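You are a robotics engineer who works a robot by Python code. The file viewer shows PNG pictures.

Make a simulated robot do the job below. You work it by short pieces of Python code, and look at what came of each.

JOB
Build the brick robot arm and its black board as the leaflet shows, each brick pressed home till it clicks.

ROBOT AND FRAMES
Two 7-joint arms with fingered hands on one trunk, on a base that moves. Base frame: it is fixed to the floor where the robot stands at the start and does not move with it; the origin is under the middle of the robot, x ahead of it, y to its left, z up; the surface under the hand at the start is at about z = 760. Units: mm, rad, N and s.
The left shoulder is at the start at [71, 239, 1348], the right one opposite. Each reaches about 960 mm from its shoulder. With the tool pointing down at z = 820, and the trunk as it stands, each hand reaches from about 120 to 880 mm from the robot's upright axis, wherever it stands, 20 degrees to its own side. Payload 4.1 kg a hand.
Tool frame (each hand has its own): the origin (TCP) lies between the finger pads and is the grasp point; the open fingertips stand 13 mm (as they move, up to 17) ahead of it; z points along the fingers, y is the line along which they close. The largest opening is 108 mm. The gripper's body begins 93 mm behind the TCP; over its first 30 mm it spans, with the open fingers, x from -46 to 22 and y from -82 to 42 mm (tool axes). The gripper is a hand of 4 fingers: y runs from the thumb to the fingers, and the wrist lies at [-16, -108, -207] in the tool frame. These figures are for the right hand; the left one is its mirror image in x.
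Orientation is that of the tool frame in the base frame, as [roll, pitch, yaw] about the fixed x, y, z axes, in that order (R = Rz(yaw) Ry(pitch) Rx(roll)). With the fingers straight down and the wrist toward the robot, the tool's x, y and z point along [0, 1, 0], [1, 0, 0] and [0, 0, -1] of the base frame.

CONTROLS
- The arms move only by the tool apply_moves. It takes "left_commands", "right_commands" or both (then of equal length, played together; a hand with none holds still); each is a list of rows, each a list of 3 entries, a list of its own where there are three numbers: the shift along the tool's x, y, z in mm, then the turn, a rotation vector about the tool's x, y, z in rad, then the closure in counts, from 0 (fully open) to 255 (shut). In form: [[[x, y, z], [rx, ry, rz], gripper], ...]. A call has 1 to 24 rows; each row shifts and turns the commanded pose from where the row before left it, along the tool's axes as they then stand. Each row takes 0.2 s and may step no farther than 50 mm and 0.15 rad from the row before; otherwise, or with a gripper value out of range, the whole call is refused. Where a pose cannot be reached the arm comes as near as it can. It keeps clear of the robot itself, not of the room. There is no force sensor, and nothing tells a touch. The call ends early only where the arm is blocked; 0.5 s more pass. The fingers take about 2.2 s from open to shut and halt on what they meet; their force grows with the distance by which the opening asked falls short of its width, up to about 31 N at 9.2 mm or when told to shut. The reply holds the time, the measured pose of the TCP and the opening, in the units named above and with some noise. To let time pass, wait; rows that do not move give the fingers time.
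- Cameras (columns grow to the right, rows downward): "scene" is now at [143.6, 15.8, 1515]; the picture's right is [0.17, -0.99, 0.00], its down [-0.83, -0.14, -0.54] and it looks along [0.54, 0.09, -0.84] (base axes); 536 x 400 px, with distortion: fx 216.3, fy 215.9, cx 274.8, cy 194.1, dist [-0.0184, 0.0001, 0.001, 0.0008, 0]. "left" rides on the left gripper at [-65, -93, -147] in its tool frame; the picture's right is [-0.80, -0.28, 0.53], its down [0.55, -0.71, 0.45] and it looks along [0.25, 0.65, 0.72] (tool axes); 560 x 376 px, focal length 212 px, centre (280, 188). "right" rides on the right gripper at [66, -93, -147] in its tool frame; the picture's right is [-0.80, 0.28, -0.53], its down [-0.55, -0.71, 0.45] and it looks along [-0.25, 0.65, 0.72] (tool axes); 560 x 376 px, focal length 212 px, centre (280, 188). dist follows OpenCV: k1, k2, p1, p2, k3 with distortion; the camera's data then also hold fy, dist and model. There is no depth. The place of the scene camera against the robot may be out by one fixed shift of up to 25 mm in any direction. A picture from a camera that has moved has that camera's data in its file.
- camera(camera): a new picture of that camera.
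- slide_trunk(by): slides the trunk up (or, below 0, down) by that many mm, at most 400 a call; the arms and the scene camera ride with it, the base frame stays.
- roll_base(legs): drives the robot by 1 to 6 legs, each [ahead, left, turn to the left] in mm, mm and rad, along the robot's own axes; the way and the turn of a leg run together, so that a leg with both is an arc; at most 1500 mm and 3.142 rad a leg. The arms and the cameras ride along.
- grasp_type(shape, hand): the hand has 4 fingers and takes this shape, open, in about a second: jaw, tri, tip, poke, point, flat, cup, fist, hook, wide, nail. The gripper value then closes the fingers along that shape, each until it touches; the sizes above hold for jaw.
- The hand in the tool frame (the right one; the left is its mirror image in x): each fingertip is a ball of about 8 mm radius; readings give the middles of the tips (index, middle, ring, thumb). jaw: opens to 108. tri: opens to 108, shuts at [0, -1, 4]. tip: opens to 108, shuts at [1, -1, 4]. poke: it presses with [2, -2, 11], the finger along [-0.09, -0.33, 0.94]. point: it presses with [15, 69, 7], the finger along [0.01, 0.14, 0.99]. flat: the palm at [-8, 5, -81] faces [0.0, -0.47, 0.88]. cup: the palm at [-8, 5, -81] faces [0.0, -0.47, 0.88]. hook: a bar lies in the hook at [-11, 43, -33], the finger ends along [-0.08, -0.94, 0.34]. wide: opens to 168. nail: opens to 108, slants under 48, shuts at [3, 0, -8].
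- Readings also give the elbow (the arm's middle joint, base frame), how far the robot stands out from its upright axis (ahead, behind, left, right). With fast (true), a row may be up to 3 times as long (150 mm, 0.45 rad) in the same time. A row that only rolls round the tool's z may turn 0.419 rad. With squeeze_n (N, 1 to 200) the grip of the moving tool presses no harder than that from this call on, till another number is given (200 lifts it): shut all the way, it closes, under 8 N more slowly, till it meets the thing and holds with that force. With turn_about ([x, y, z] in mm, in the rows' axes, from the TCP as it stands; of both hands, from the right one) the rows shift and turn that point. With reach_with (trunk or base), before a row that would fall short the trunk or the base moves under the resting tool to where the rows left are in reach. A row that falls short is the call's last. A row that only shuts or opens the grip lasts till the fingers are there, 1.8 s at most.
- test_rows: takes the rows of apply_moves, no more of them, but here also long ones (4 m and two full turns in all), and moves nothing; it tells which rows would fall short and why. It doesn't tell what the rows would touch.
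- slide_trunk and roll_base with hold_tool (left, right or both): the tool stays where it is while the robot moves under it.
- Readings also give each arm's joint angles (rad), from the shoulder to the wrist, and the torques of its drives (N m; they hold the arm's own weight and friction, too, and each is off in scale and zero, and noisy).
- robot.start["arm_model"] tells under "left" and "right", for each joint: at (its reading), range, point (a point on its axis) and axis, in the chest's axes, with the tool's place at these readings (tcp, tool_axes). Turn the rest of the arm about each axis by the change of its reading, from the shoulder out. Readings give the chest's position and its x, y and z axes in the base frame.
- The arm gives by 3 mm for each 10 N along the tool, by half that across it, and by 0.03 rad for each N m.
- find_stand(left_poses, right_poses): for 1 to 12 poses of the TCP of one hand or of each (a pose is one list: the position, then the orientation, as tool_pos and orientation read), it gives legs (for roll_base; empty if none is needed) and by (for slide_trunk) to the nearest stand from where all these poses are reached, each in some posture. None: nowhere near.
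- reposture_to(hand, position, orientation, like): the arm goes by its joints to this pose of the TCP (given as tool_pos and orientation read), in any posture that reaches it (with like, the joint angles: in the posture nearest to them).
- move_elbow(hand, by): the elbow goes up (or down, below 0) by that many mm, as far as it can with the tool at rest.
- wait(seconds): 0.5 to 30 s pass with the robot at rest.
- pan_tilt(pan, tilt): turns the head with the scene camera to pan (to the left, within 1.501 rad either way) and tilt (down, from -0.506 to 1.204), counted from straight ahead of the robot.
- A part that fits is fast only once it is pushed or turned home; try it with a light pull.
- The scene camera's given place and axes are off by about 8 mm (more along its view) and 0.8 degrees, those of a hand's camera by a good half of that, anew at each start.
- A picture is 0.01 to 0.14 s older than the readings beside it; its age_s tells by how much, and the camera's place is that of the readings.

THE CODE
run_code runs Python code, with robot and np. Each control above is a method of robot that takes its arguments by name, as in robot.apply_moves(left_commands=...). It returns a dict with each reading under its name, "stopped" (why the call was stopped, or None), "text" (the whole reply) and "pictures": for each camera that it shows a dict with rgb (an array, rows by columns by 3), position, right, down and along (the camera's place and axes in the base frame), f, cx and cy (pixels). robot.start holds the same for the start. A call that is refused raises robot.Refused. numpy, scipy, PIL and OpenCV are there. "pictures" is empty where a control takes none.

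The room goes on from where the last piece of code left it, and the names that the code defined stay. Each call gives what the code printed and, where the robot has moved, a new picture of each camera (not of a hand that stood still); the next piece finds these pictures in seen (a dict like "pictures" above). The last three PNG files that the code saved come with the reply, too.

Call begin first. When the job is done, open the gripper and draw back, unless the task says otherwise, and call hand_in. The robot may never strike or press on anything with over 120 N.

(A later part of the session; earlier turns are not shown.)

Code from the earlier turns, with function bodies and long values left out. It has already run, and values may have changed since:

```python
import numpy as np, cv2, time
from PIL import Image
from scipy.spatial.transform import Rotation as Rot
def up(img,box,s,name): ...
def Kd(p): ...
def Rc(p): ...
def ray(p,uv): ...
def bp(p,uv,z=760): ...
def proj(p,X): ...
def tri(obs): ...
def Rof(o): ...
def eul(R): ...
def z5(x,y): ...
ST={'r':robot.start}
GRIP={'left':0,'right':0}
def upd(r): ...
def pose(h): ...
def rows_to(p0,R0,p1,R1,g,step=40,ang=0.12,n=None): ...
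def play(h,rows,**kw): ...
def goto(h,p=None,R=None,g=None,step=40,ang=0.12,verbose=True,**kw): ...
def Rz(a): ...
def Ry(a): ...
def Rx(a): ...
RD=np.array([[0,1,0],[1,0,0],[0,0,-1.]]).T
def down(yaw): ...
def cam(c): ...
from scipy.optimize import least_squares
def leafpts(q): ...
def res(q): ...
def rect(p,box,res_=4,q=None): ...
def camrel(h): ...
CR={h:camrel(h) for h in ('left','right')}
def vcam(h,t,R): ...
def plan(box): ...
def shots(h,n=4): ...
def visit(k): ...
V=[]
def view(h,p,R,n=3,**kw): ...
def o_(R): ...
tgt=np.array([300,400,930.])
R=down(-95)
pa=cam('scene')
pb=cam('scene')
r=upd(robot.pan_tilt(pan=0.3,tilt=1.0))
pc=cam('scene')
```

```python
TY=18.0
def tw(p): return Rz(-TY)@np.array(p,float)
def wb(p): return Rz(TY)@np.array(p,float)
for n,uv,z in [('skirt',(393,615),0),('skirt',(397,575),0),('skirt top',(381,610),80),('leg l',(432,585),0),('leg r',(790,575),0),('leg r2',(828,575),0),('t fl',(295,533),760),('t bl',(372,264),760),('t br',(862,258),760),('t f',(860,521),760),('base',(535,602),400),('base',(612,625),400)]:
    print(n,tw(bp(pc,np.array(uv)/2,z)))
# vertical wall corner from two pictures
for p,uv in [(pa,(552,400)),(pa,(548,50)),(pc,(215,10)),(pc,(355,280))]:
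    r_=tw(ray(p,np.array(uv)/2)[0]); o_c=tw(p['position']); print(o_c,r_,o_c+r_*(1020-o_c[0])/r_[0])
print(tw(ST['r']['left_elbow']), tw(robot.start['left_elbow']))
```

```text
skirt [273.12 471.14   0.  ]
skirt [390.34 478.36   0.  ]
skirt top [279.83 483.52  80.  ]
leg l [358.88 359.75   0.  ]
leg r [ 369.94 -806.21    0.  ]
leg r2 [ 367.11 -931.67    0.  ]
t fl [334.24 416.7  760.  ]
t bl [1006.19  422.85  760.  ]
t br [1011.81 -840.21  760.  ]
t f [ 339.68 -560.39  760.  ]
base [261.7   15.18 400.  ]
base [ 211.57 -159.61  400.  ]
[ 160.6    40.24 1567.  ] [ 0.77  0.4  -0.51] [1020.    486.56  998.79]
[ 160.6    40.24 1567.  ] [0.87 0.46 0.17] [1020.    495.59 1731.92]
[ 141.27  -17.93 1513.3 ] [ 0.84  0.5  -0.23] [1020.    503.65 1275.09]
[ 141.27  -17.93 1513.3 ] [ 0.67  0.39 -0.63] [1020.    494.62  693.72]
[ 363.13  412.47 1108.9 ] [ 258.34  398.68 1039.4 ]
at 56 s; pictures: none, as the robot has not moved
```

```python
goto('right',[450,-280,1000],down(0))
d=wb([0,-220,0])
r=upd(robot.roll_base(legs=[[float(d[0]),float(d[1]),0]])); print(r['robot x, y, heading'],r['left_tool_pos'],r['right_tool_pos'],r['left_elbow'])
r=upd(robot.roll_base(legs=[[0,0,float(np.radians(18))]])); print(r['text'])
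upd(robot.pan_tilt(pan=0.0,tilt=1.0))
```

```text
right at [ 452.  -277.9 1001. ] err [2.  2.1 1. ] rot [ 4.  1. -1.] gap 107.7
[67.7, -199.3, 0.004] [663.0, 181.4, 998.3] [520.6, -475.4, 1002.6] [284.8, 302.7, 1105.4]
time_s: 61.1
left_tool_pos: [515.0, 347.4, 998.8]
left_orientation: [3.136, 0.007, 0.933]
left_finger_gap: 107.8
left_shape: jaw
left_fingertips: [[-9.3, 60.6, 4.1], [9.2, 62.6, 4.2], [27.6, 61.9, 0.2], [7.8, -60.8, 2.5]]
left_joint angles: [0.333, 0.798, -0.059, 1.813, 1.262, -1.457, -0.559]
left_joint torques: [15.71, 14.28, 7.84, 5.73, -0.51, 0.6, 0.06]
left_elbow: [113.8, 342.8, 1106.2]
right_tool_pos: [584.9, -321.3, 1001.0]
right_orientation: [-3.14, -0.004, 1.896]
right_finger_gap: 107.7
right_shape: jaw
right_fingertips: [[8.7, 60.6, 3.3], [-10.3, 62.4, 3.3], [-27.4, 61.7, -0.5], [-6.7, -60.5, 2.5]]
right_joint angles: [0.045, 0.841, -0.506, 2.515, 0.262, -1.555, 0.929]
right_joint torques: [8.66, 8.33, 7.64, 6.02, -1.64, 0.48, 0.24]
right_elbow: [342.2, -652.9, 1082.1]
trunk travel left (down, up): [-855.0, 85.0]
robot x, y, heading: [68.8, -203.3, 0.325]
stands out: [671.0, 289.0, 584.0, 595.0]
chest position: [72.4, -200.7, 1347.5]
chest axes: [[0.9477, 0.3191, -0.0029], [-0.3191, 0.9477, 0.0002], [0.0028, 0.0007, 1.0]]
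head pan, tilt: [0.298, 1.0]
at 62 s; pictures: scene, right, left
```

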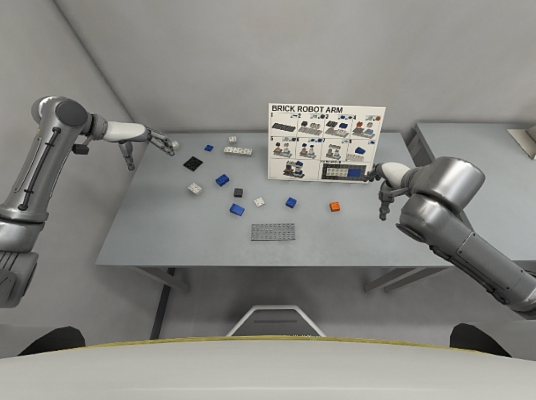

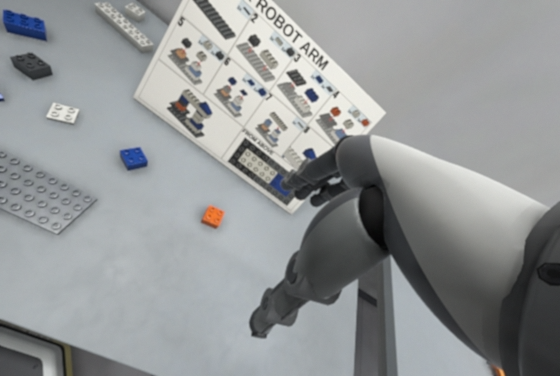

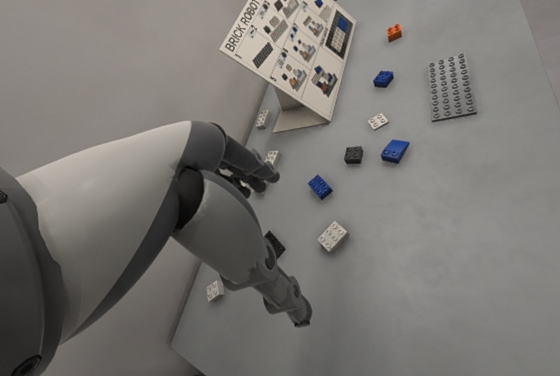

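```python
lib3=r'''
TY=18.0
RT=Rz(-TY)
def pose(h):
    r=ST['r']; return RT@np.array(r[h+'_tool_pos'],float),RT@Rof(r[h+'_orientation'])
def totab(p):
    p=dict(p)
    for k in ('position','right','down','along'): p[k]=RT@np.array(p[k],float)
    return p
def cam(c):
    return totab(robot.camera(camera=c)['pictures'][c])
def shots(h,n=3):
    ps_=[cam(h) for i in range(n)]
    p=dict(ps_[-1]); p['rgb']=np.mean([q['rgb'].astype(float) for q in ps_],0).round().astype(np.uint8)
    for k in ('position','right','down','along'): p[k]=np.mean([q[k] for q in ps_],0)
    p['hand']=h
    if h!='scene': p['tcp'],p['R']=pose(h)
    return p
def test(h,p,R):
    t=robot.test_rows(**{h+'_commands':rows_to(*pose(h),np.array(p,float),R,GRIP[h],step=100,ang=0.3)})['text']
    return t.split('\n'+h+' fingertips')[0]
def info():
    r=ST['r']; b=r['robot x, y, heading']
    print('base',RT@[b[0],b[1],0],np.degrees(b[2])-TY,'chest',RT@r['chest position'],'t',r['time_s'])
    for h in('left','right'):
        t,R=pose(h); print(h,t,'rpy',Rot.from_matrix(R@RD.T).as_euler('xyz',degrees=True),'elb',RT@r[h+'_elbow'],'q',r[h+'_joint angles'],r[h+'_shape'],r[h+'_finger_gap'])
def bpose(p,R): return [float(v) for v in RT.T@np.array(p,float)]+[float(v) for v in eul(RT.T@R)]
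'''
open('lib3.py','w').write(lib3); exec(lib3)
V=[totab(v) for v in V]
for v_ in V: v_['tcp']=RT@v_['tcp']; v_['R']=RT@v_['R']
info()
tgt=[400,80,900];R=down(-115)
print(test('left',tgt,R))
goto('left',tgt,R); info()
pq=shots('left'); up(pq['rgb'],(200,0,560,376),3,'a.png')
```

```text
base [   2.61 -214.61    0.  ] 0.6211283417517564 chest [   7.08 -212.49 1348.2 ] t 62.3
left [597.37 171.29 998.7 ] rpy [ -0.34  -0.21 -54.6 ] elb [ 216.96  289.11 1105.9 ] q [0.333, 0.799, -0.059, 1.813, 1.262, -1.457, -0.559] jaw 107.8
right [ 456.61 -486.19 1001.2 ] rpy [0.11 0.09 0.63] elb [ 122.5  -728.09 1083.2 ] q [0.045, 0.841, -0.506, 2.515, 0.262, -1.553, 0.929] jaw 107.7
every row is in reach
left at [400.81  78.28 901.3 ] err [ 0.81 -1.72  1.3 ] rot [-1. -3.  2.] gap 107.8
base [   2.61 -214.61    0.  ] 0.6211283417517564 chest [   5.66 -212.97 1348.8 ] t 65.1
left [400.81  78.28 901.3 ] rpy [   0.17    0.03 -114.88] elb [ 140.18  300.7  1086.8 ] q [0.117, 0.824, -0.297, 2.091, 1.487, -1.656, -1.286] jaw 107.8
right [ 456.54 -486.39 1001.2 ] rpy [0.23 0.09 0.63] elb [ 120.46 -725.32 1086.8 ] q [0.045, 0.841, -0.506, 2.513, 0.26, -1.552, 0.929] jaw 107.7
at 65 s; pictures: scene, left, a.png
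```

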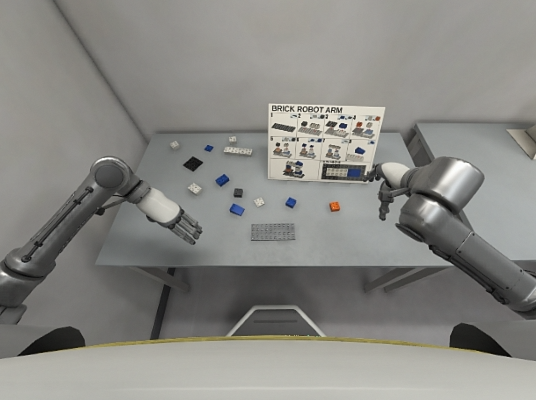

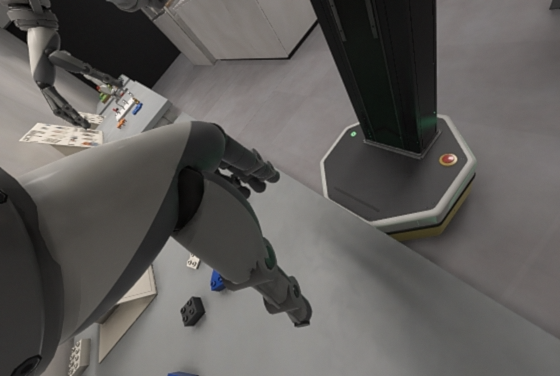

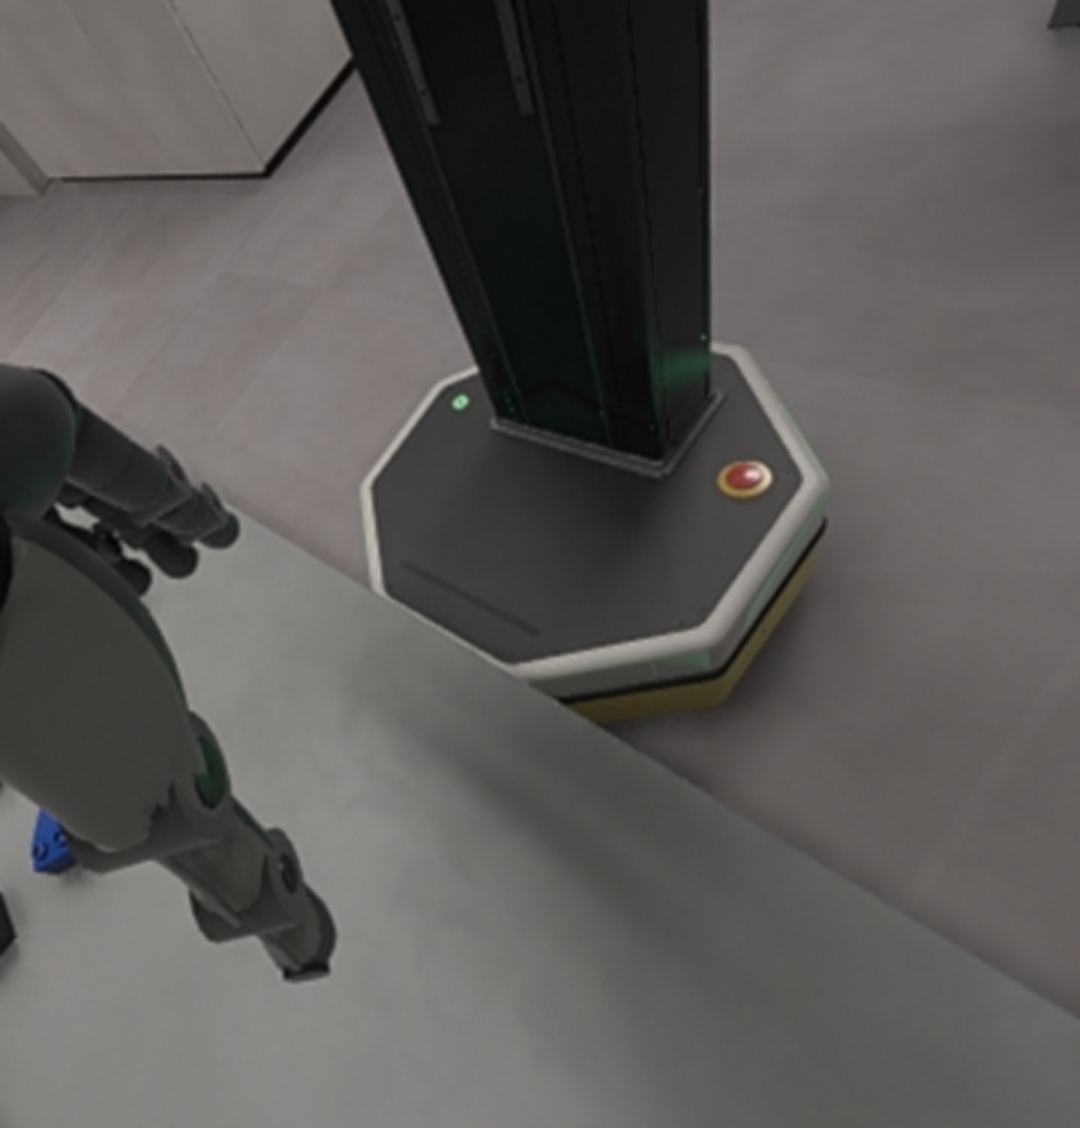

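```python
print(bp(pq,(200+495/3,425/3),300),bp(pq,(200+665/3,470/3),300),bp(pq,(200+515/3,670/3),300))
goto('left',[430,-30,900],down(-45))
goto('right',[480,-300,900],down(0))
def grip(h,g,**kw):
    r=upd(robot.apply_moves(**{h+'_commands':[[[0,0,0],[0,0,0],int(g)]]},**kw)); GRIP[h]=int(g); return r
FT={}
for sh in ('jaw','tri','tip','nail'):
    upd(robot.grasp_type(shape=sh,hand='right')); GRIP['right']=0
    print(sh)
    for g in (0,80,120,150,180,210,255):
        r=grip('right',g); print(g,r['right_finger_gap'],r['right_fingertips']); FT[sh,g]=(r['right_finger_gap'],r['right_fingertips'])
        if g==180:
            FT[sh,'img']=cam('right'); FT[sh,'imgL']=cam('left')
im=np.vstack([np.hstack([FT[sh,'img']['rgb'][120:330,170:420] for sh in pair]) for pair in(('jaw','tri'),('tip','nail'))])
up(im,(0,0,500,420),2.4,'a.png')
Image.fromarray(FT['nail','imgL']['rgb']).save('b.png')
```

```text
[ -33.49 -298.09  300.  ] [-40.21 -75.27 300.  ] [252.13 -79.58 300.  ]
left at [429.22 -28.11 900.3 ] err [-0.78  1.89  0.3 ] rot [ 1.  1. -2.] gap 107.8
right at [ 477.48 -298.98  899.9 ] err [-2.52  1.02 -0.1 ] rot [ 0.  4. -1.] gap 107.7
jaw
0 107.7 [[8.7, 60.6, 3.3], [-10.3, 62.4, 3.3], [-27.4, 61.7, -0.5], [-6.7, -60.5, 2.5]]
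80 72.8 [[8.8, 44.7, 5.5], [-10.0, 43.4, 3.8], [-26.5, 44.6, -0.1], [-4.6, -42.9, 3.3]]
120 55.5 [[8.4, 34.9, 4.8], [-10.3, 35.6, 4.2], [-27.3, 37.2, -0.5], [-3.0, -36.0, 2.6]]
150 40.7 [[9.1, 27.9, 4.3], [-9.7, 29.0, 4.2], [-27.0, 30.9, 0.3], [-1.9, -26.6, 2.6]]
180 31.5 [[7.7, 19.1, 4.0], [-9.4, 23.0, 3.7], [-27.6, 24.5, -0.3], [0.1, -19.2, 1.9]]
210 20.1 [[8.1, 15.3, 3.2], [-9.9, 16.2, 2.7], [-27.5, 17.0, -0.1], [1.0, -12.0, 2.3]]
255 0.1 [[8.9, 3.9, 4.5], [-9.3, 2.8, 4.4], [-27.0, 3.5, 0.0], [2.1, -4.7, 2.0]]
tri
0 106.8 [[9.6, 61.3, 4.6], [-9.0, 62.2, 4.2], [-27.1, -8.5, -59.9], [-7.0, -60.8, 1.9]]
80 72.1 [[9.1, 43.3, 3.5], [-9.1, 44.2, 4.2], [-27.1, -8.5, -59.9], [-5.4, -42.4, 3.5]]
120 55.1 [[9.1, 36.0, 4.0], [-9.6, 35.7, 5.3], [-27.1, -8.5, -59.9], [-2.8, -35.5, 2.8]]
150 41.6 [[8.9, 27.9, 4.0], [-9.2, 28.0, 3.3], [-27.1, -8.5, -59.9], [-1.3, -27.0, 2.8]]
180 29.5 [[10.5, 23.0, 3.8], [-9.3, 23.3, 3.4], [-27.1, -8.5, -59.9], [-1.5, -22.9, 3.4]]
210 20.3 [[8.8, 16.9, 4.0], [-8.3, 17.0, 3.6], [-27.1, -8.5, -59.9], [0.0, -15.5, 2.4]]
255 0.2 [[9.0, 5.5, 4.2], [-9.3, 4.2, 4.5], [-26.9, -7.2, -59.9], [1.2, -5.9, 3.5]]
tip
0 104.2 [[0.7, 61.1, 3.2], [-9.5, -4.0, -51.3], [-28.3, -8.1, -59.7], [-6.9, -61.1, 2.3]]
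80 69.0 [[0.2, 39.8, 4.6], [-9.2, -3.8, -50.8], [-28.3, -8.1, -59.7], [-4.2, -40.3, 4.1]]
120 57.3 [[-0.1, 35.7, 3.5], [-10.4, -3.5, -50.0], [-28.3, -8.1, -59.7], [-3.7, -37.4, 3.0]]
150 44.9 [[-0.1, 28.1, 4.4], [-10.4, -3.5, -50.0], [-28.3, -8.1, -59.7], [-2.3, -30.5, 3.3]]
180 28.5 [[0.3, 23.4, 4.3], [-9.1, -3.1, -51.3], [-28.3, -8.1, -59.7], [-2.2, -23.3, 2.9]]
210 18.2 [[1.6, 15.4, 3.2], [-9.1, -3.1, -51.3], [-28.3, -8.1, -59.7], [0.6, -16.3, 3.5]]
255 0.2 [[4.4, 0.8, 4.0], [-9.0, -3.8, -53.2], [-27.9, -7.3, -60.8], [0.5, -8.0, 4.2]]
nail
0 105.2 [[0.2, 61.0, 3.7], [-8.9, -3.9, -50.9], [-27.4, -7.1, -59.6], [-6.6, -61.2, 2.4]]
80 71.9 [[0.2, 43.2, 3.2], [-8.9, -3.9, -50.9], [-27.2, -8.0, -59.6], [-4.9, -44.9, 3.1]]
120 58.6 [[0.7, 25.5, -3.4], [-8.9, -3.5, -54.1], [-26.7, -7.0, -62.0], [-0.9, -27.5, -3.9]]
150 45.8 [[0.5, 30.1, -7.8], [-9.9, -4.4, -51.2], [-27.2, -8.3, -60.3], [-2.0, -30.6, -9.0]]
180 30.9 [[0.9, 22.7, -6.6], [-9.9, -4.4, -51.2], [-26.8, -8.2, -59.1], [0.0, -24.0, -8.5]]
210 18.8 [[2.2, 15.1, -9.2], [-8.9, -4.0, -52.0], [-27.2, -8.1, -60.4], [1.3, -15.5, -9.6]]
255 0.0 [[4.4, 4.4, -8.4], [-9.5, -3.8, -54.0], [-27.2, -7.0, -61.9], [3.4, -4.9, -10.0]]
at 104 s; pictures: scene, right, left, a.png, b.png
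```

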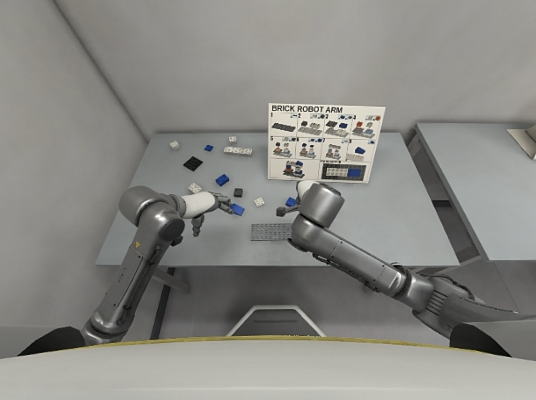

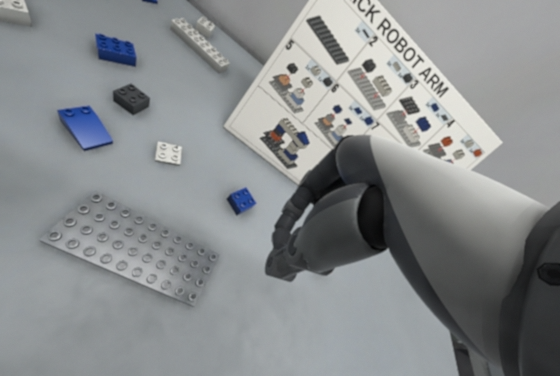

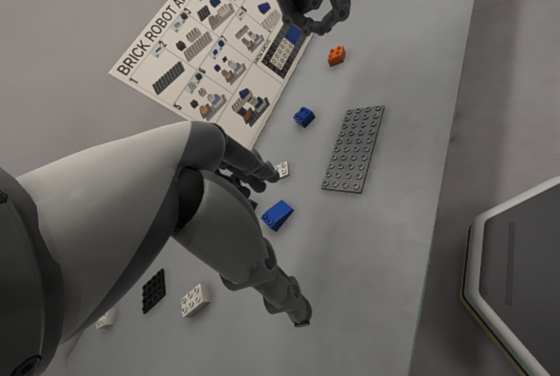

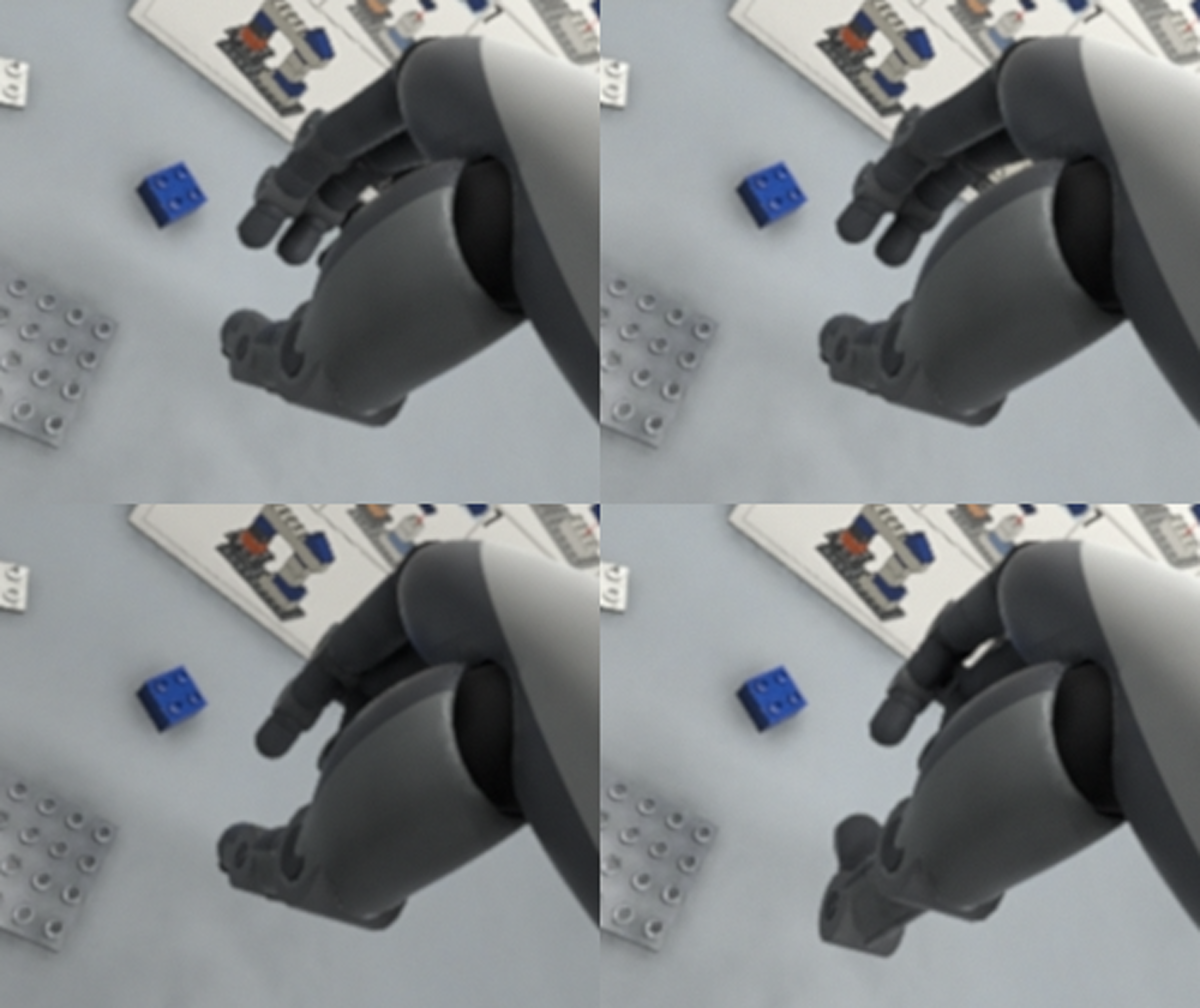

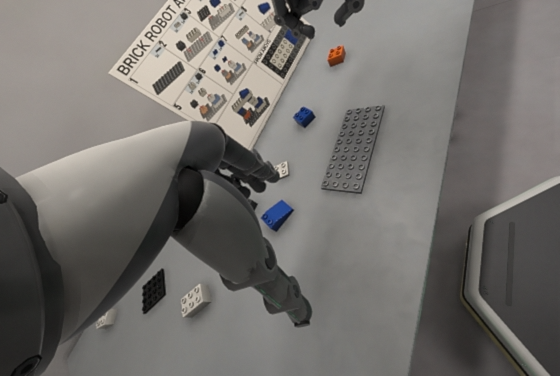

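```python
lib4=r'''
import scipy.sparse as sp, scipy.sparse.linalg as spl
GEO=dict(ro=4.6,ri=3.0,sh=3.6,hd=3.0,gap=0.1,lip=5.0,BH=19.2,PH=6.4)
SIG={'left':0.65,'right':0.95,'scene':0.7}
class Part:
    def __init__(s,name,nx,ny,kind,t=(0,0,760),yaw=0,group=None):
        s.name,s.nx,s.ny,s.kind=name,nx,ny,kind; s.t=np.array(t,float); s.R=Rz(yaw); s.group=group or name
    @property
    def h(s): return GEO['PH'] if s.kind=='plate' else (GEO.get('BASEH',GEO['PH']) if s.kind=='base' else GEO['BH'])
    @property
    def yaw(s): return np.degrees(np.arctan2(s.R[1,0],s.R[0,0]))
    def half(s): return s.nx*8-GEO['gap'],s.ny*8-GEO['gap']
    def planes(s):
        a,b=s.half(); P=[((0,0,1),s.h),((1,0,0),a),((-1,0,0),a),((0,1,0),b),((0,-1,0),b),((0,0,-1),0)]
        if s.kind=='slope':
            n=np.array([s.h-GEO['lip'],0,32.]); n/=np.linalg.norm(n); P.append((n,n@[-8,0,s.h]))
        return P
    def studs(s):
        return [((i-(s.nx-1)/2)*16,(j-(s.ny-1)/2)*16) for i in range(1 if s.kind=='slope' else s.nx) for j in range(s.ny)]
    def corners(s,ex=0):
        a,b=s.half(); return np.array([[x,y,z] for x in(-a,a) for y in(-b,b) for z in(0,s.h+ex)])@s.R.T+s.t
    def copy(s):
        q=Part(s.name,s.nx,s.ny,s.kind,s.t,0,s.group); q.R=s.R.copy(); return q
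    def __repr__(s):
        e=Rot.from_matrix(s.R@Rz(-s.yaw)).as_rotvec(degrees=True)
        return f"{s.name}: {s.t[0]:.2f} {s.t[1]:.2f} {s.t[2]:.2f} yaw {s.yaw:.2f} tilt {e[0]:.1f},{e[1]:.1f}"
NC=14
def bbox(p,X,m):
    c=(X-p['position'])@Rc(p)
    if c[:,2].min()<5: return None
    uv=proj(p,X); return np.floor(uv.min(0)-m).astype(int),np.ceil(uv.max(0)+m).astype(int)+1
def raycast(p,parts,roi,ss=3,caps=()):
    x0,y0,x1,y1=roi
    us=x0-0.5+(np.arange((x1-x0)*ss)+0.5)/ss; vs=y0-0.5+(np.arange((y1-y0)*ss)+0.5)/ss
    U,Vv=np.meshgrid(us,vs); M=Rc(p); f=p['f']
    D=np.stack([(U-p['cx'])/f,(Vv-p['cy'])/f,np.ones_like(U)],-1)@M.T
    O=np.array(p['position']); Z=np.full(U.shape,1e5); L=np.full(U.shape,-1); A=np.zeros(U.shape); PI=np.full(U.shape,-1)
    def sl(X):
        b=bbox(p,X,0.5)
        if b is None: return None
        a0,b0=np.maximum(b[0],[x0,y0]); a1,b1=np.minimum(b[1],[x1,y1])
        if a1<=a0 or b1<=b0: return None
        return (slice((b0-y0)*ss,(b1-y0)*ss),slice((a0-x0)*ss,(a1-x0)*ss))
    with np.errstate(all='ignore'):
      for k,q in enumerate(parts):
        S_=sl(q.corners())
        o=(O-q.t)@q.R
        if S_ is not None:
            d=D[S_]@q.R; tn=np.full(d.shape[:2],-1e9); tf=np.full(d.shape[:2],1e9); fid=np.zeros(d.shape[:2],int)
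            for j,(n,c) in enumerate(q.planes()):
                dn=d@np.array(n,float); t=(c-o@n)/dn
                m=(dn<0)&(t>tn); tn[m]=t[m]; fid[m]=j
                m=(dn>0)&(t<tf); tf[m]=t[m]
            m=(tn<tf)&(tn>0)&(tn<Z[S_]); Z[S_][m]=tn[m]; L[S_][m]=k*NC+fid[m]; PI[S_][m]=k
        ro,ri,sh,hd=GEO['ro'],GEO['ri'],GEO['sh'],GEO['hd']
        cb=np.array([[x,y,z] for x in(-ro,ro) for y in(-ro,ro) for z in(q.h,q.h+sh)])
        for sx,sy in q.studs():
            S_=sl((cb+[sx,sy,0])@q.R.T+q.t)
            if S_ is None: continue
            d=D[S_]@q.R; oo=o-[sx,sy,q.h]
            a=d[...,0]**2+d[...,1]**2; b=d[...,0]*oo[0]+d[...,1]*oo[1]; c=oo[0]**2+oo[1]**2
            t=(-b-np.sqrt(b*b-a*(c-ro*ro)))/a; z=oo[2]+t*d[...,2]
            m=(z>=0)&(z<=sh)&(t<Z[S_])
            Z[S_][m]=t[m]; L[S_][m]=k*NC+7; PI[S_][m]=k; A[S_][m]=np.arctan2(oo[1]+t*d[...,1],oo[0]+t*d[...,0])[m]
            if oo[2]>sh:
                t=(sh-oo[2])/d[...,2]; r2=a*t*t+2*b*t+c
                m=(r2<=ro*ro)&(t>0)&(t<Z[S_]); Z[S_][m]=t[m]; L[S_][m]=k*NC+8; PI[S_][m]=k
                m&=r2<ri*ri
                t2=(-b+np.sqrt(b*b-a*(c-ri*ri)))/a; z=oo[2]+t2*d[...,2]
                w=m&(z>sh-hd); L[S_][w]=k*NC+9; A[S_][w]=np.arctan2(oo[1]+t2*d[...,1],oo[0]+t2*d[...,0])[w]
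                L[S_][m&~w]=k*NC+10
    occ=np.zeros((y1-y0,x1-x0),bool)
    if len(caps):
        Dl=D[ss//2::ss,ss//2::ss]; Zl=Z[ss//2::ss,ss//2::ss]; dd=(Dl*Dl).sum(-1)
        for c,r in caps:
            oc=c-O; b=Dl@oc; disc=b*b-dd*(oc@oc-r*r)
            occ|=(disc>0)&(b>0)&((b-np.sqrt(np.maximum(disc,0)))/dd<Zl)
    return dict(D=D,Z=Z,L=L,A=A,PI=PI,O=O,occ=occ,M=M)
def lowres(a,ss,sig):
    a=cv2.GaussianBlur(a.astype(np.float32),(0,0),sig*ss)
    return a[ss//2::ss,ss//2::ss]
def linearize(p,parts,groups,pivot,sig=None,ss=3,kn=9,caps=(),focus=None,W0=None,mask=None,lam=0.05):
    H_,W_=p['rgb'].shape[:2]
    foc=[q for q in parts if (q.group in groups if focus is None else q.name in focus)]
    X=np.vstack([q.corners(GEO['sh']) for q in foc]); b=bbox(p,X,7)
    if b is None: return None
    x0,y0=np.maximum(b[0],1); x1,y1=np.minimum(b[1],[W_-1,H_-1])
    if x1-x0<8 or y1-y0<8: return None
    roi=(x0,y0,x1,y1); s0=SIG[p['hand']]; sig=sig or s0
    rc=raycast(p,parts,roi,ss,caps); L,Z,PI=rc['L'],rc['Z'],rc['PI']
    I=p['rgb'].astype(np.float32)
    if sig>s0: I=cv2.GaussianBlur(I,(0,0),np.sqrt(sig**2-s0**2))
    I=I[y0:y1,x0:x1]; hh,ww=I.shape[:2]
    fi=[k for k,q in enumerate(parts) if q in foc]
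    fm=np.isin(PI[ss//2::ss,ss//2::ss],fi).astype(np.uint8)
    rad=int(round(2.2+1.5*sig)); valid=cv2.dilate(fm,cv2.getStructuringElement(cv2.MORPH_ELLIPSE,(2*rad+1,)*2))>0
    valid&=~(cv2.dilate(rc['occ'].astype(np.uint8),np.ones((3,3),np.uint8))>0)
    if mask is not None: valid&=~mask[y0:y1,x0:x1]
    if p.get('mask') is not None: valid&=~p['mask'][y0:y1,x0:x1]
    valid[:2]=valid[-2:]=False; valid[:,:2]=valid[:,-2:]=False
    yy,xx=np.nonzero(valid); N=len(yy)
    if N<30: return None
    bases=[]
    for l in np.unique(L):
        m=(L==l)
        if m.sum()<4: continue
        bases.append(m.astype(np.float32))
        if l>=0 and l%NC in(7,9): bases+=[m*np.cos(rc['A']).astype(np.float32),m*np.sin(rc['A']).astype(np.float32)]
    gx,gy=ww//kn+2,hh//kn+2; G=gx*gy
    ix,iy=xx//kn,yy//kn; fx,fy=xx/kn-ix,yy/kn-iy
    kid=np.stack([iy*gx+ix,iy*gx+ix+1,(iy+1)*gx+ix,(iy+1)*gx+ix+1],1); kw=np.stack([(1-fx)*(1-fy),fx*(1-fy),(1-fx)*fy,fx*fy],1)
    r_,c_,v_=[],[],[]
    for j,m in enumerate(bases):
        B=lowres(m,ss,sig)[yy,xx]; nz=np.nonzero(abs(B)>2e-3)[0]
        r_.append(np.repeat(nz,4)); c_.append((kid[nz]+j*G).ravel()); v_.append((kw[nz]*B[nz,None]).ravel())
    r_,c_,v_=map(np.concatenate,(r_,c_,v_)); used,c2=np.unique(c_,return_inverse=True); n=len(used)
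    Am=sp.csr_matrix((v_,(r_,c2)),shape=(N,n)); idx=np.full(len(bases)*G+gx+2,-1); idx[used]=np.arange(n)
    e0=np.r_[np.arange(n),np.arange(n)]; e1=np.r_[np.where(used%G%gx<gx-1,idx[used+1],-1),np.where(used%G//gx<gy-1,idx[used+gx],-1)]; ok=e1>=0; e0,e1=e0[ok],e1[ok]
    Dm=sp.csr_matrix((np.r_[np.ones(len(e0)),-np.ones(len(e0))],(np.r_[np.arange(len(e0)),np.arange(len(e0))],np.r_[e0,e1])),shape=(len(e0),n))
    Rg=lam*8*(Dm.T@Dm)+2e-3*sp.eye(n)
    Y=I[yy,xx].astype(float); mu=Y.mean(0)*0; w=np.ones(N)
    for it in range(3):
        lu=spl.splu((Am.T@sp.diags(w)@Am+Rg).tocsc()); co=lu.solve(Am.T@(w[:,None]*Y)); E=Y-Am@co
        if it<2:
            e2=(E*E).mean(1); e2i=np.zeros((hh,ww),np.float32); e2i[yy,xx]=e2
            e2s=(cv2.GaussianBlur(e2i,(0,0),1.2)/np.maximum(cv2.GaussianBlur(valid.astype(np.float32),(0,0),1.2),1e-3))[yy,xx]
            s2=max(np.median(e2s),1.0)*4; w=1/(1+e2s/s2)
    Mh=np.zeros(L.shape+(3,),np.float32)
    full=np.zeros((len(bases)*G,3)); full[used]=co; has=np.zeros(len(bases)*G); has[used]=1
    hy,hx=np.mgrid[:L.shape[0],:L.shape[1]]; mx=(((hx+0.5)/ss-0.5)/kn).astype(np.float32); my=(((hy+0.5)/ss-0.5)/kn).astype(np.float32)
    for j,m in enumerate(bases):
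        g=np.dstack([full[j*G:(j+1)*G].reshape(gy,gx,3),has[j*G:(j+1)*G].reshape(gy,gx)]).astype(np.float32)
        u=cv2.remap(g,mx,my,cv2.INTER_LINEAR,borderMode=cv2.BORDER_REPLICATE); Mh+=m[...,None]*u[...,:3]/np.maximum(u[...,3:],1e-3)
    gi=np.array([groups.index(q.group) if q.group in groups else -1 for q in parts]+[-1])[PI]
    J=np.zeros((len(groups)*6,)+L.shape+(3,),np.float32); M=rc['M']; f=p['f']
    for ax in(0,1):
        a=(slice(None),slice(0,-1)) if ax==0 else (slice(0,-1),slice(None)); b=(slice(None),slice(1,None)) if ax==0 else (slice(1,None),slice(None))
        ey,ex=np.nonzero(L[a]!=L[b]); ey2,ex2=(ey,ex+1) if ax==0 else (ey+1,ex)
        dM=(Mh[ey2,ex2]-Mh[ey,ex])*ss; fr=Z[ey,ex]<=Z[ey2,ex2]; qy,qx=np.where(fr,ey,ey2),np.where(fr,ex,ex2)
        z=Z[qy,qx]; d=rc['D'][qy,qx]; Xw=rc['O']+d*z[:,None]; dn=d@M[:,ax]
        gv=f/z[:,None]*(M[:,ax][None]-dn[:,None]*M[:,2][None]); g6=np.c_[gv,np.cross(Xw-pivot,gv)]
        for g in range(len(groups)):
            m=gi[qy,qx]==g
            for k in range(6):
                val=-0.5*dM[m]*g6[m,k,None]; J[g*6+k][ey[m],ex[m]]+=val; J[g*6+k][ey2[m],ex2[m]]+=val
    Jl=np.stack([lowres(j,ss,sig)[yy,xx] for j in J],-1).astype(float)
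    Hs=0; gs=0
    for c in range(3):
        Jc=Jl[:,c]; AJ=Am.T@(w[:,None]*Jc); Hs=Hs+Jc.T@(w[:,None]*Jc)-AJ.T@lu.solve(AJ); gs=gs+Jc.T@(w*E[:,c])
    var=max((w[:,None]*E*E).sum()/w.sum()/3,1.0); k_=1/(var*3*8*(sig/0.8)**2)
    mod=np.zeros_like(I); mod[yy,xx]=Y-E
    return dict(H=Hs*k_,g=gs*k_,rms=np.sqrt((E*E).mean()),wr=np.sqrt(var),roi=roi,mod=mod,I=I,N=N)
def skew(v): return np.array([[0,-v[2],v[1]],[v[2],0,-v[0]],[-v[1],v[0],0]])
def move(q,x,pivot):
    dR=Rot.from_rotvec(x[3:]).as_matrix(); q.t=pivot+dR@(q.t-pivot)+x[:3]; q.R=dR@q.R
def movecam(p,x,pivot):
    dR=Rot.from_rotvec(x[3:]).as_matrix(); p['position']=pivot+dR@(p['position']-pivot)+x[:3]
    for k in('right','down','along'): p[k]=dR@p[k]
def fit(pics,parts,prior,camsig=None,sched=(2.5,2.5,1.8,1.3,0,0,0),focus=None,pivot=None,verbose=False,**kw):
    """prior: group -> 6 sigmas (mm, deg) about its own centre. camsig: (mm,deg) frees the cameras. Changes parts and pics in place."""
    groups=list(prior); ng=len(groups); nc=len(pics) if camsig else 0
    cen={g:np.mean([q.t+q.R@[0,0,q.h/2] for q in parts if q.group==g],0) for g in groups}
    if pivot is None: pivot=cen[groups[-1]].copy()
    n=6*(ng+nc); P=np.zeros((n,n)); x=np.zeros(n)
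    def pri(c,s):
        T=np.eye(6); T[:3,3:]=-skew(c-pivot); s=np.r_[s[:3],np.radians(s[3:])]; return T.T@np.diag(1/np.maximum(s,1e-6)**2)@T
    for i,g in enumerate(groups): P[6*i:6*i+6,6*i:6*i+6]=pri(cen[g],np.array(prior[g],float))
    for i in range(nc): j=6*(ng+i); P[j:j+6,j:j+6]=pri(pics[i]['position'],np.array([camsig[0]]*3+[camsig[1]]*3))
    for sg in sched:
        H=P.copy(); g_=-P@x; out=[]
        for i,p in enumerate(pics):
            l=linearize(p,parts,groups,pivot,sig=max(sg,SIG[p['hand']]),kn=int(max(9,5*sg)),caps=p.get('caps',()),focus=focus,**kw); out.append(l)
            if l is None: continue
            T=np.zeros((6*ng,n)); T[:,:6*ng]=np.eye(6*ng)
            if nc:
                for k in range(ng): T[6*k:6*k+6,6*(ng+i):6*(ng+i)+6]=-np.eye(6)
            H+=T.T@l['H']@T; g_+=T.T@l['g']
        dx=np.linalg.solve(H,g_)*(1.4 if sg>0 else 1.15); x+=dx
        for i,g in enumerate(groups):
            for q in parts:
                if q.group==g: move(q,dx[6*i:6*i+6],pivot)
        for i in range(nc): movecam(pics[i],dx[6*(ng+i):6*(ng+i)+6],pivot)
        if verbose: print(sg,[None if l is None else round(l['rms'],2) for l in out],dx[6*ng-6:6*ng]*[1,1,1,57,57,57])
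    C=np.linalg.inv(H)
    return dict(out=out,C=C,sd=(np.sqrt(np.diag(C)).reshape(-1,6)*[1,1,1,57.3,57.3,57.3]),x=x.reshape(-1,6)*[1,1,1,57.3,57.3,57.3],last=dx.reshape(-1,6)*[1,1,1,57.3,57.3,57.3],rms=[None if l is None else round(l['wr'],2) for l in out])
def overlay(p,parts,focus=None,size=420,m=12,both=True,gam=1.0):
    foc=[q for q in parts if focus is None or q.name in focus]
    b=bbox(p,np.vstack([q.corners(4) for q in foc]),m); H_,W_=p['rgb'].shape[:2]
    if b is None: return np.zeros((size,10,3),np.uint8)
    x0,y0=np.maximum(b[0],0); x1,y1=np.minimum(b[1],[W_,H_])
    if x1-x0<4 or y1-y0<4: return np.zeros((size,10,3),np.uint8)
    ss=int(max(2,min(12,size//max(x1-x0,y1-y0))))
    src=p['rgb'][y0:y1,x0:x1]
    if gam!=1: src=(255*(src/255.)**gam).astype(np.uint8)
    im=cv2.resize(src,None,fx=ss,fy=ss,interpolation=cv2.INTER_CUBIC)
    rc=raycast(p,parts,(x0,y0,x1,y1),ss,p.get('caps',())); L=rc['L'].copy(); L[(L>=0)&(L%NC==10)]-=1
    e=np.zeros(L.shape,bool); e[:,1:]|=L[:,1:]!=L[:,:-1]; e[1:]|=L[1:]!=L[:-1]
    oc=np.kron(rc['occ'],np.ones((ss,ss),bool))
    o=im.copy(); o[e&~oc]=(0.35*o[e&~oc]+0.65*np.array([255,0,0])).astype(np.uint8); o[oc]=(0.8*o[oc]+[0,50,0]).astype(np.uint8)
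    return np.hstack([im,o]) if both else o
def sheet(ims,name='a.png',W=1500):
    rows=[[]];w=0
    for i in ims:
        if w+i.shape[1]>W and rows[-1]: rows.append([]); w=0
        rows[-1].append(i); w+=i.shape[1]+4
    Hh=sum(max(i.shape[0] for i in r)+4 for r in rows); Ww=max(sum(i.shape[1]+4 for i in r) for r in rows)
    o=np.zeros((Hh,Ww,3),np.uint8); y=0
    for r in rows:
        x=0
        for i in r: o[y:y+i.shape[0],x:x+i.shape[1]]=i; x+=i.shape[1]+4
        y+=max(i.shape[0] for i in r)+4
    Image.fromarray(o).save(name)
'''
open('lib4.py','w').write(lib4); exec(lib4)
t0=time.time()
c=RT@[492,-59,760]
base=Part('base',10,4,'base',c,-89)
p=dict(V[1])
o=fit([p],[base],{'base':[5,5,5,3,3,3]},verbose=True); print(base,o['sd'],time.time()-t0)
l=o['out'][0]
sheet([overlay(p,[base],size=720),cv2.resize(np.clip(l['mod'],0,255).astype(np.uint8),None,fx=3,fy=3,interpolation=cv2.INTER_CUBIC)])
```

```text
2.5 [np.float64(1.69)] [-0.17 -0.06 -1.05  0.56  0.26  0.11]
2.5 [np.float64(1.6)] [ 0.01  0.04  0.03 -0.03  0.17 -0.04]
1.8 [np.float64(2.17)] [ 0.16  0.06  0.18 -0.12  0.19 -0.02]
1.3 [np.float64(4.0)] [ 0.04  0.06  0.55 -0.1   0.45  0.02]
0 [np.float64(5.9)] [-0.02  0.02  0.58 -0.15 -0.32 -0.02]
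0 [np.float64(5.68)] [-0.01  0.    0.03  0.01 -0.07 -0.  ]
0 [np.float64(5.68)] [-0.   -0.    0.    0.01  0.02  0.  ]
base: 449.66 -208.03 760.33 yaw -88.95 tilt 0.2,0.7 [[0.03 0.03 0.09 0.09 0.12 0.03]] 7.972006797790527
at 104 s; pictures: a.png
```

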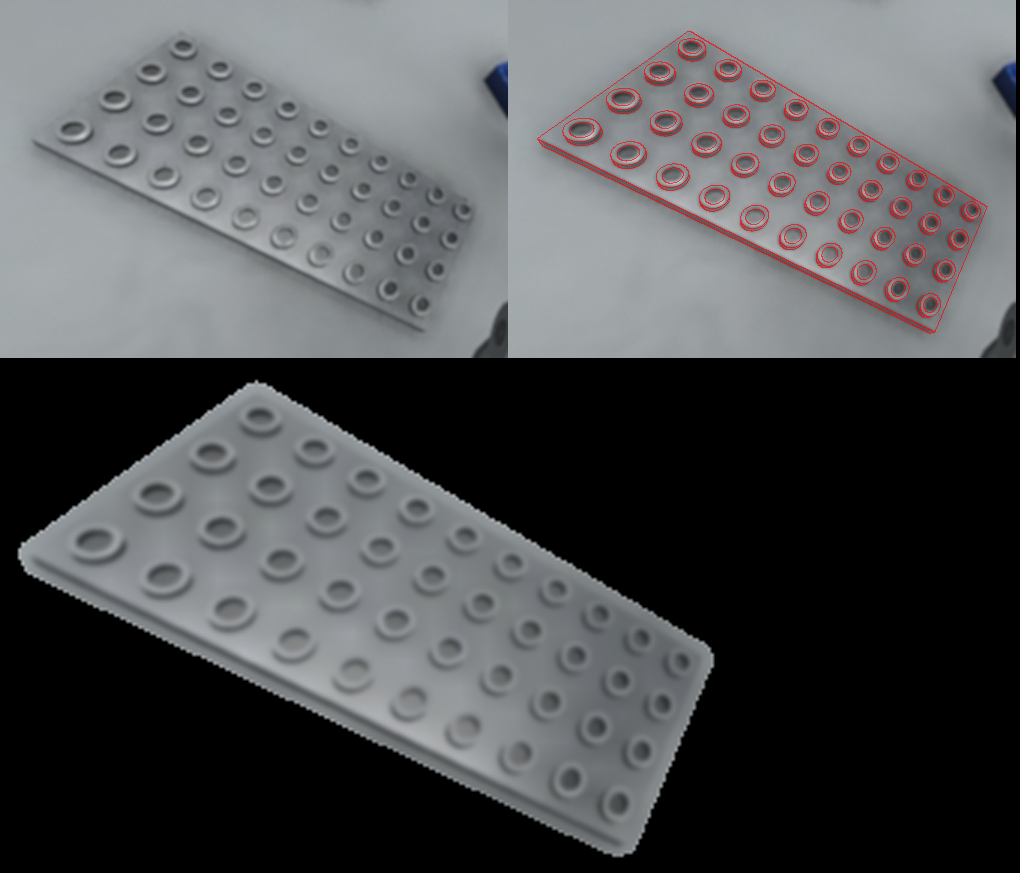

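```python
CR['right']=(np.array([65.8,-92.7,-148.5]),CR['right'][1]@Rot.from_rotvec([-0.002,-0.0023,0.0006]).as_matrix())
def obspose(h,target,R,dist,uv):
    c=vcam(h,np.zeros(3),R); r_=ray(c,uv)[0]
    return np.array(target,float)-r_*dist-c['position'], r_
def handpts(h,t,R,box=((-51,-56,-140),(26,44,-12))):
    sg=1 if h=='right' else -1
    P=np.array([[sg*x,y,z] for x in(box[0][0],box[1][0]) for y in(box[0][1],box[1][1]) for z in(box[0][2],box[1][2])]+[[sg*66,-93,-147],[-16*sg,-108,-207]])
    return P@R.T+t
def Rh(yaw,pitch=0,roll=0): return Rz(yaw)@Ry(-pitch)@Rx(roll)@RD
upd(robot.grasp_type(shape='tri',hand='right')); GRIP['right']=0
goto('right',[430,-480,950],down(0))
upd(robot.grasp_type(shape='fist',hand='left')); GRIP['left']=0
for tg,R,d,uv in [([450,-150,765],Rh(-70,40),150,(400,250)),([560,-62,770],Rh(-30,40),160,(420,220))]:
    t,r_=obspose('left',tg,R,d,uv); print(t,r_,handpts('left',t,R)[:,2]); print(test('left',t,R))
```

```text
right at [ 433.8  -476.79  952.1 ] err [3.8  3.21 2.1 ] rot [-3. -7.  1.] gap 103.3
[ 532.31 -166.86  800.49] [ 0.24 -0.77 -0.59] [871.74 773.69 936.02 837.97 871.74 773.69 936.02 837.97 853.32 889.64]
every row is in reach
[633.73   1.73 802.03] [ 0.64 -0.56 -0.53] [873.28 775.22 937.56 839.5  873.28 775.22 937.56 839.5  854.86 891.18]
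every row is in reach
at 109 s; pictures: scene, right, left
```

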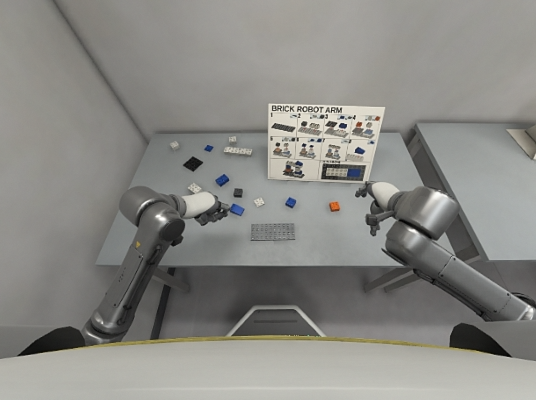

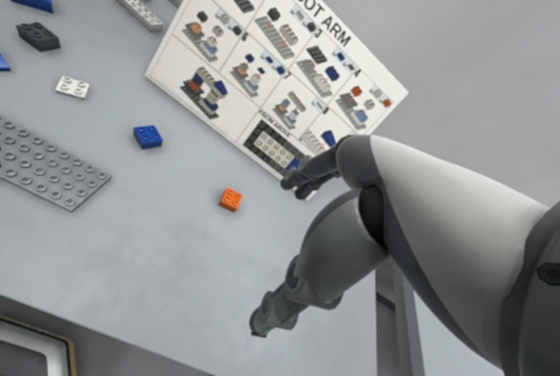

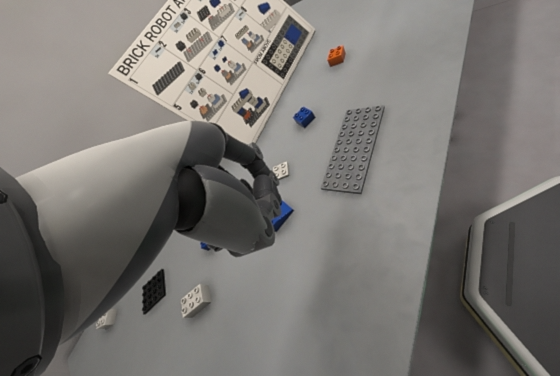

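```python
def safeobs(h,tg,R,d,uv,zmin=800,go=True,n=3,**kw):
    t,r_=obspose(h,tg,R,d,uv); P=handpts(h,t,R,**kw); lo=min(P[:8,2].min(),P[8,2]-30,P[9,2]-70)
    if lo<zmin: t[2]+=zmin-lo
    msg=test(h,t,R); print('tcp',t,'view',r_,'low',round(lo),msg)
    if go and 'every row' in msg: return view(h,t,R,n)
W=[]
W.append(safeobs('left',[450,-160,765],Rh(-70,35,25),140,(420,230)))
info()
up(W[0]['rgb'],(260,80,560,376),4,'a.png')
```

```text
tcp [ 538.89 -160.85  832.21] view [ 0.52 -0.61 -0.6 ] low 784 every row is in reach
left at [ 538.29 -161.97  833.6 ] err [-0.6  -1.12  1.39] rot [-0.  4. -3.] gap 0.0
base [   2.61 -214.61    0.  ] 0.6211283417517564 chest [   6.93 -212.96 1348.5 ] t 111.2
left [ 538.67 -161.14  833.6 ] rpy [ 24.67 -35.   -70.11] elb [100.79 158.09 987.1 ] q [0.016, 0.407, -0.635, 1.841, 0.925, -0.339, -0.976] fist 0.0
right [ 434.05 -476.66  952.9 ] rpy [-0.29 -0.26 -0.05] elb [  88.66 -722.88 1074.7 ] q [-0.044, 0.827, -0.628, 2.459, 0.082, -1.44, 0.972] tri 103.3
at 111 s; pictures: scene, left, a.png
```

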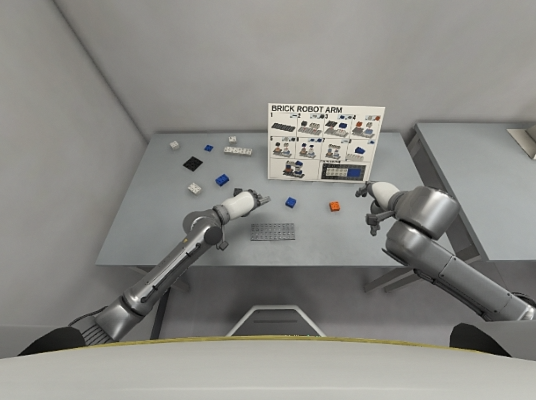

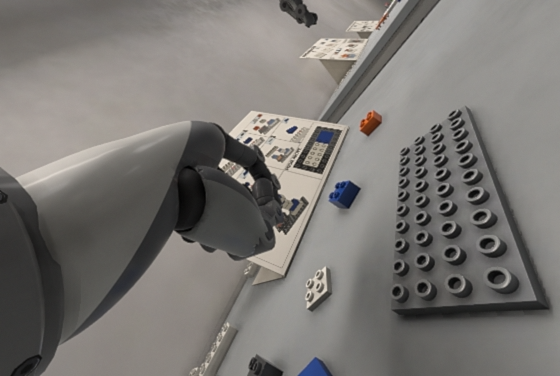

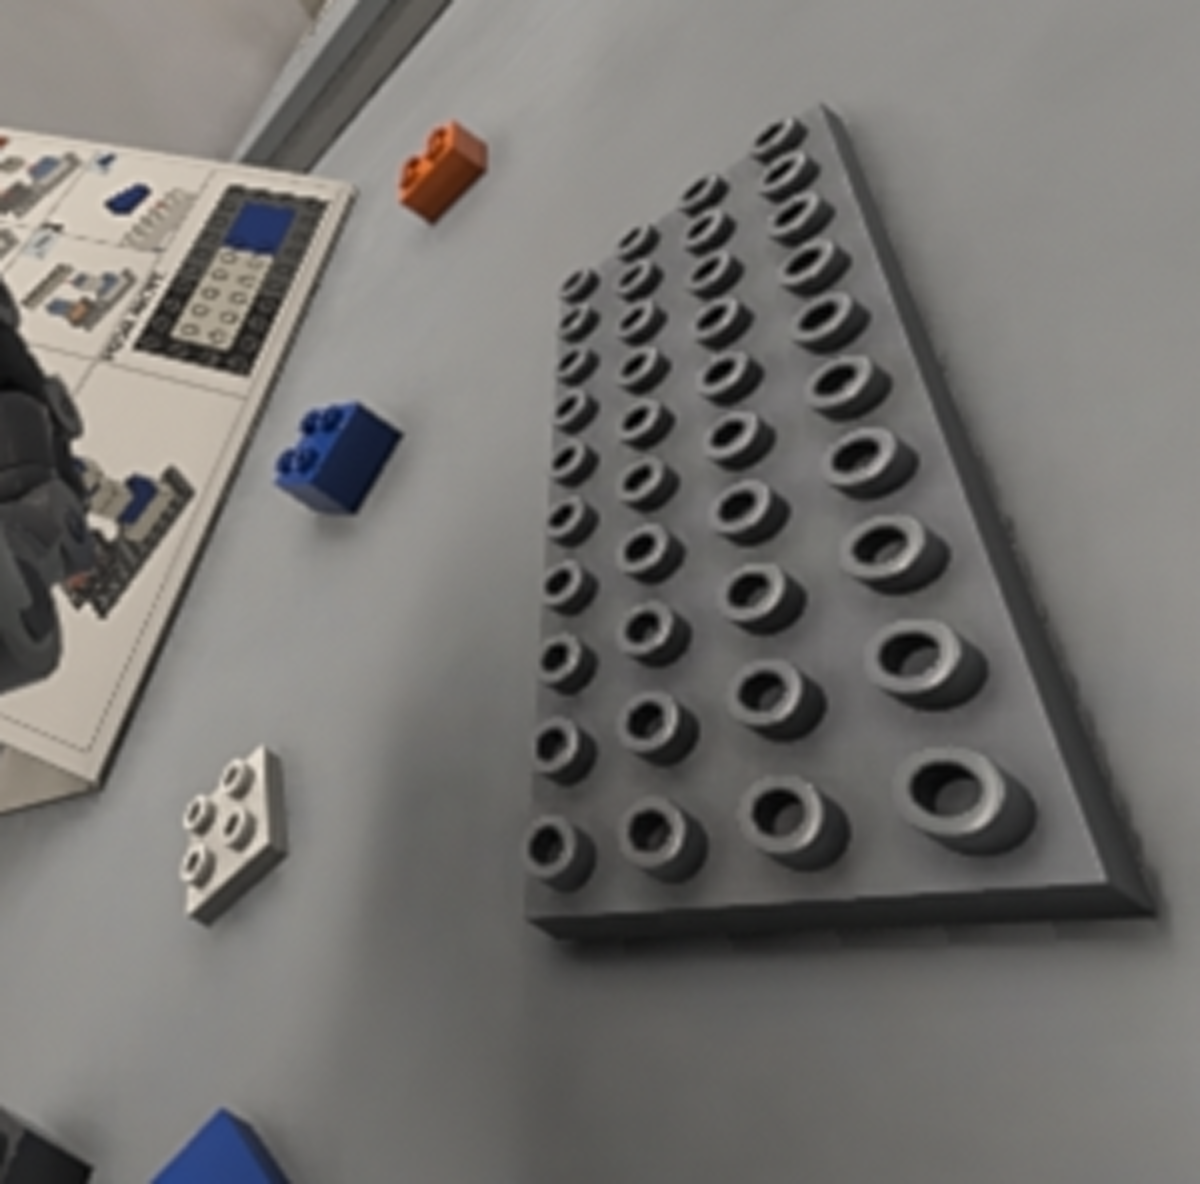

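```python
p=dict(W[0]); b2=base.copy()
k4=lambda x,y:((x+0.5)/4-0.5+260,(y+0.5)/4-0.5+80)
obsP=[((-80,-32,1),k4(1107,880)),((-80,-32,0),k4(1156,913)),((-80,32,1),k4(523,915)),((-80,32,0),k4(555,939)),((80,-32,1),k4(822,101)),
 ((-72,-24,2),k4(948,792)),((-72,24,2),k4(552,846)),((72,24,2),k4(577,284)),((72,-24,2),k4(774,136)),((-8,-24,2),k4(838,381)),((-72,-8,2),k4(781,816))]
def f(q):
    R=Rot.from_rotvec(q[3:6]).as_matrix()@base.R
    X=np.array([[x*(1-0.1/80 if k<2 else 1),y*(1-0.1/32 if k<2 else 1),[0,q[6],q[6]+q[7]][k]] for (x,y,k),_ in obsP])@R.T+q[:3]
    return (proj(p,X)-np.array([u for _,u in obsP])).ravel()
s=least_squares(f,np.r_[base.t,0,0,0,6,4]); print(s.x,s.x[3:6]*57.3,s.fun)
b2.t=s.x[:3].copy(); b2.R=Rot.from_rotvec(s.x[3:6]).as_matrix()@base.R
GEO['BASEH']=s.x[6]; GEO['sh']=s.x[7]; GEO['hd']=s.x[7]; GEO['ri']=2.6
o=fit([p],[b2],{'base':[5,5,5,3,3,3]},sched=(1.2,0,0)); print(b2,o['rms'])
sheet([overlay(p,[b2],size=1100,both=False)])
```

```text
[ 451.43 -207.03  761.51   -0.     -0.01   -0.      5.82    3.36] [-0.02 -0.52 -0.28] [-0.08  0.03 -0.01  0.28 -0.01  0.67 -0.11 -0.26 -0.15 -0.4  -0.11 -0.41 -0.05  0.07 -0.03 -0.16 -0.03  0.2   0.34  0.56  0.25 -0.56]
base: 451.10 -206.21 762.78 yaw -89.06 tilt 0.2,-0.1 [np.float64(5.49)]
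at 111 s; pictures: a.png
```

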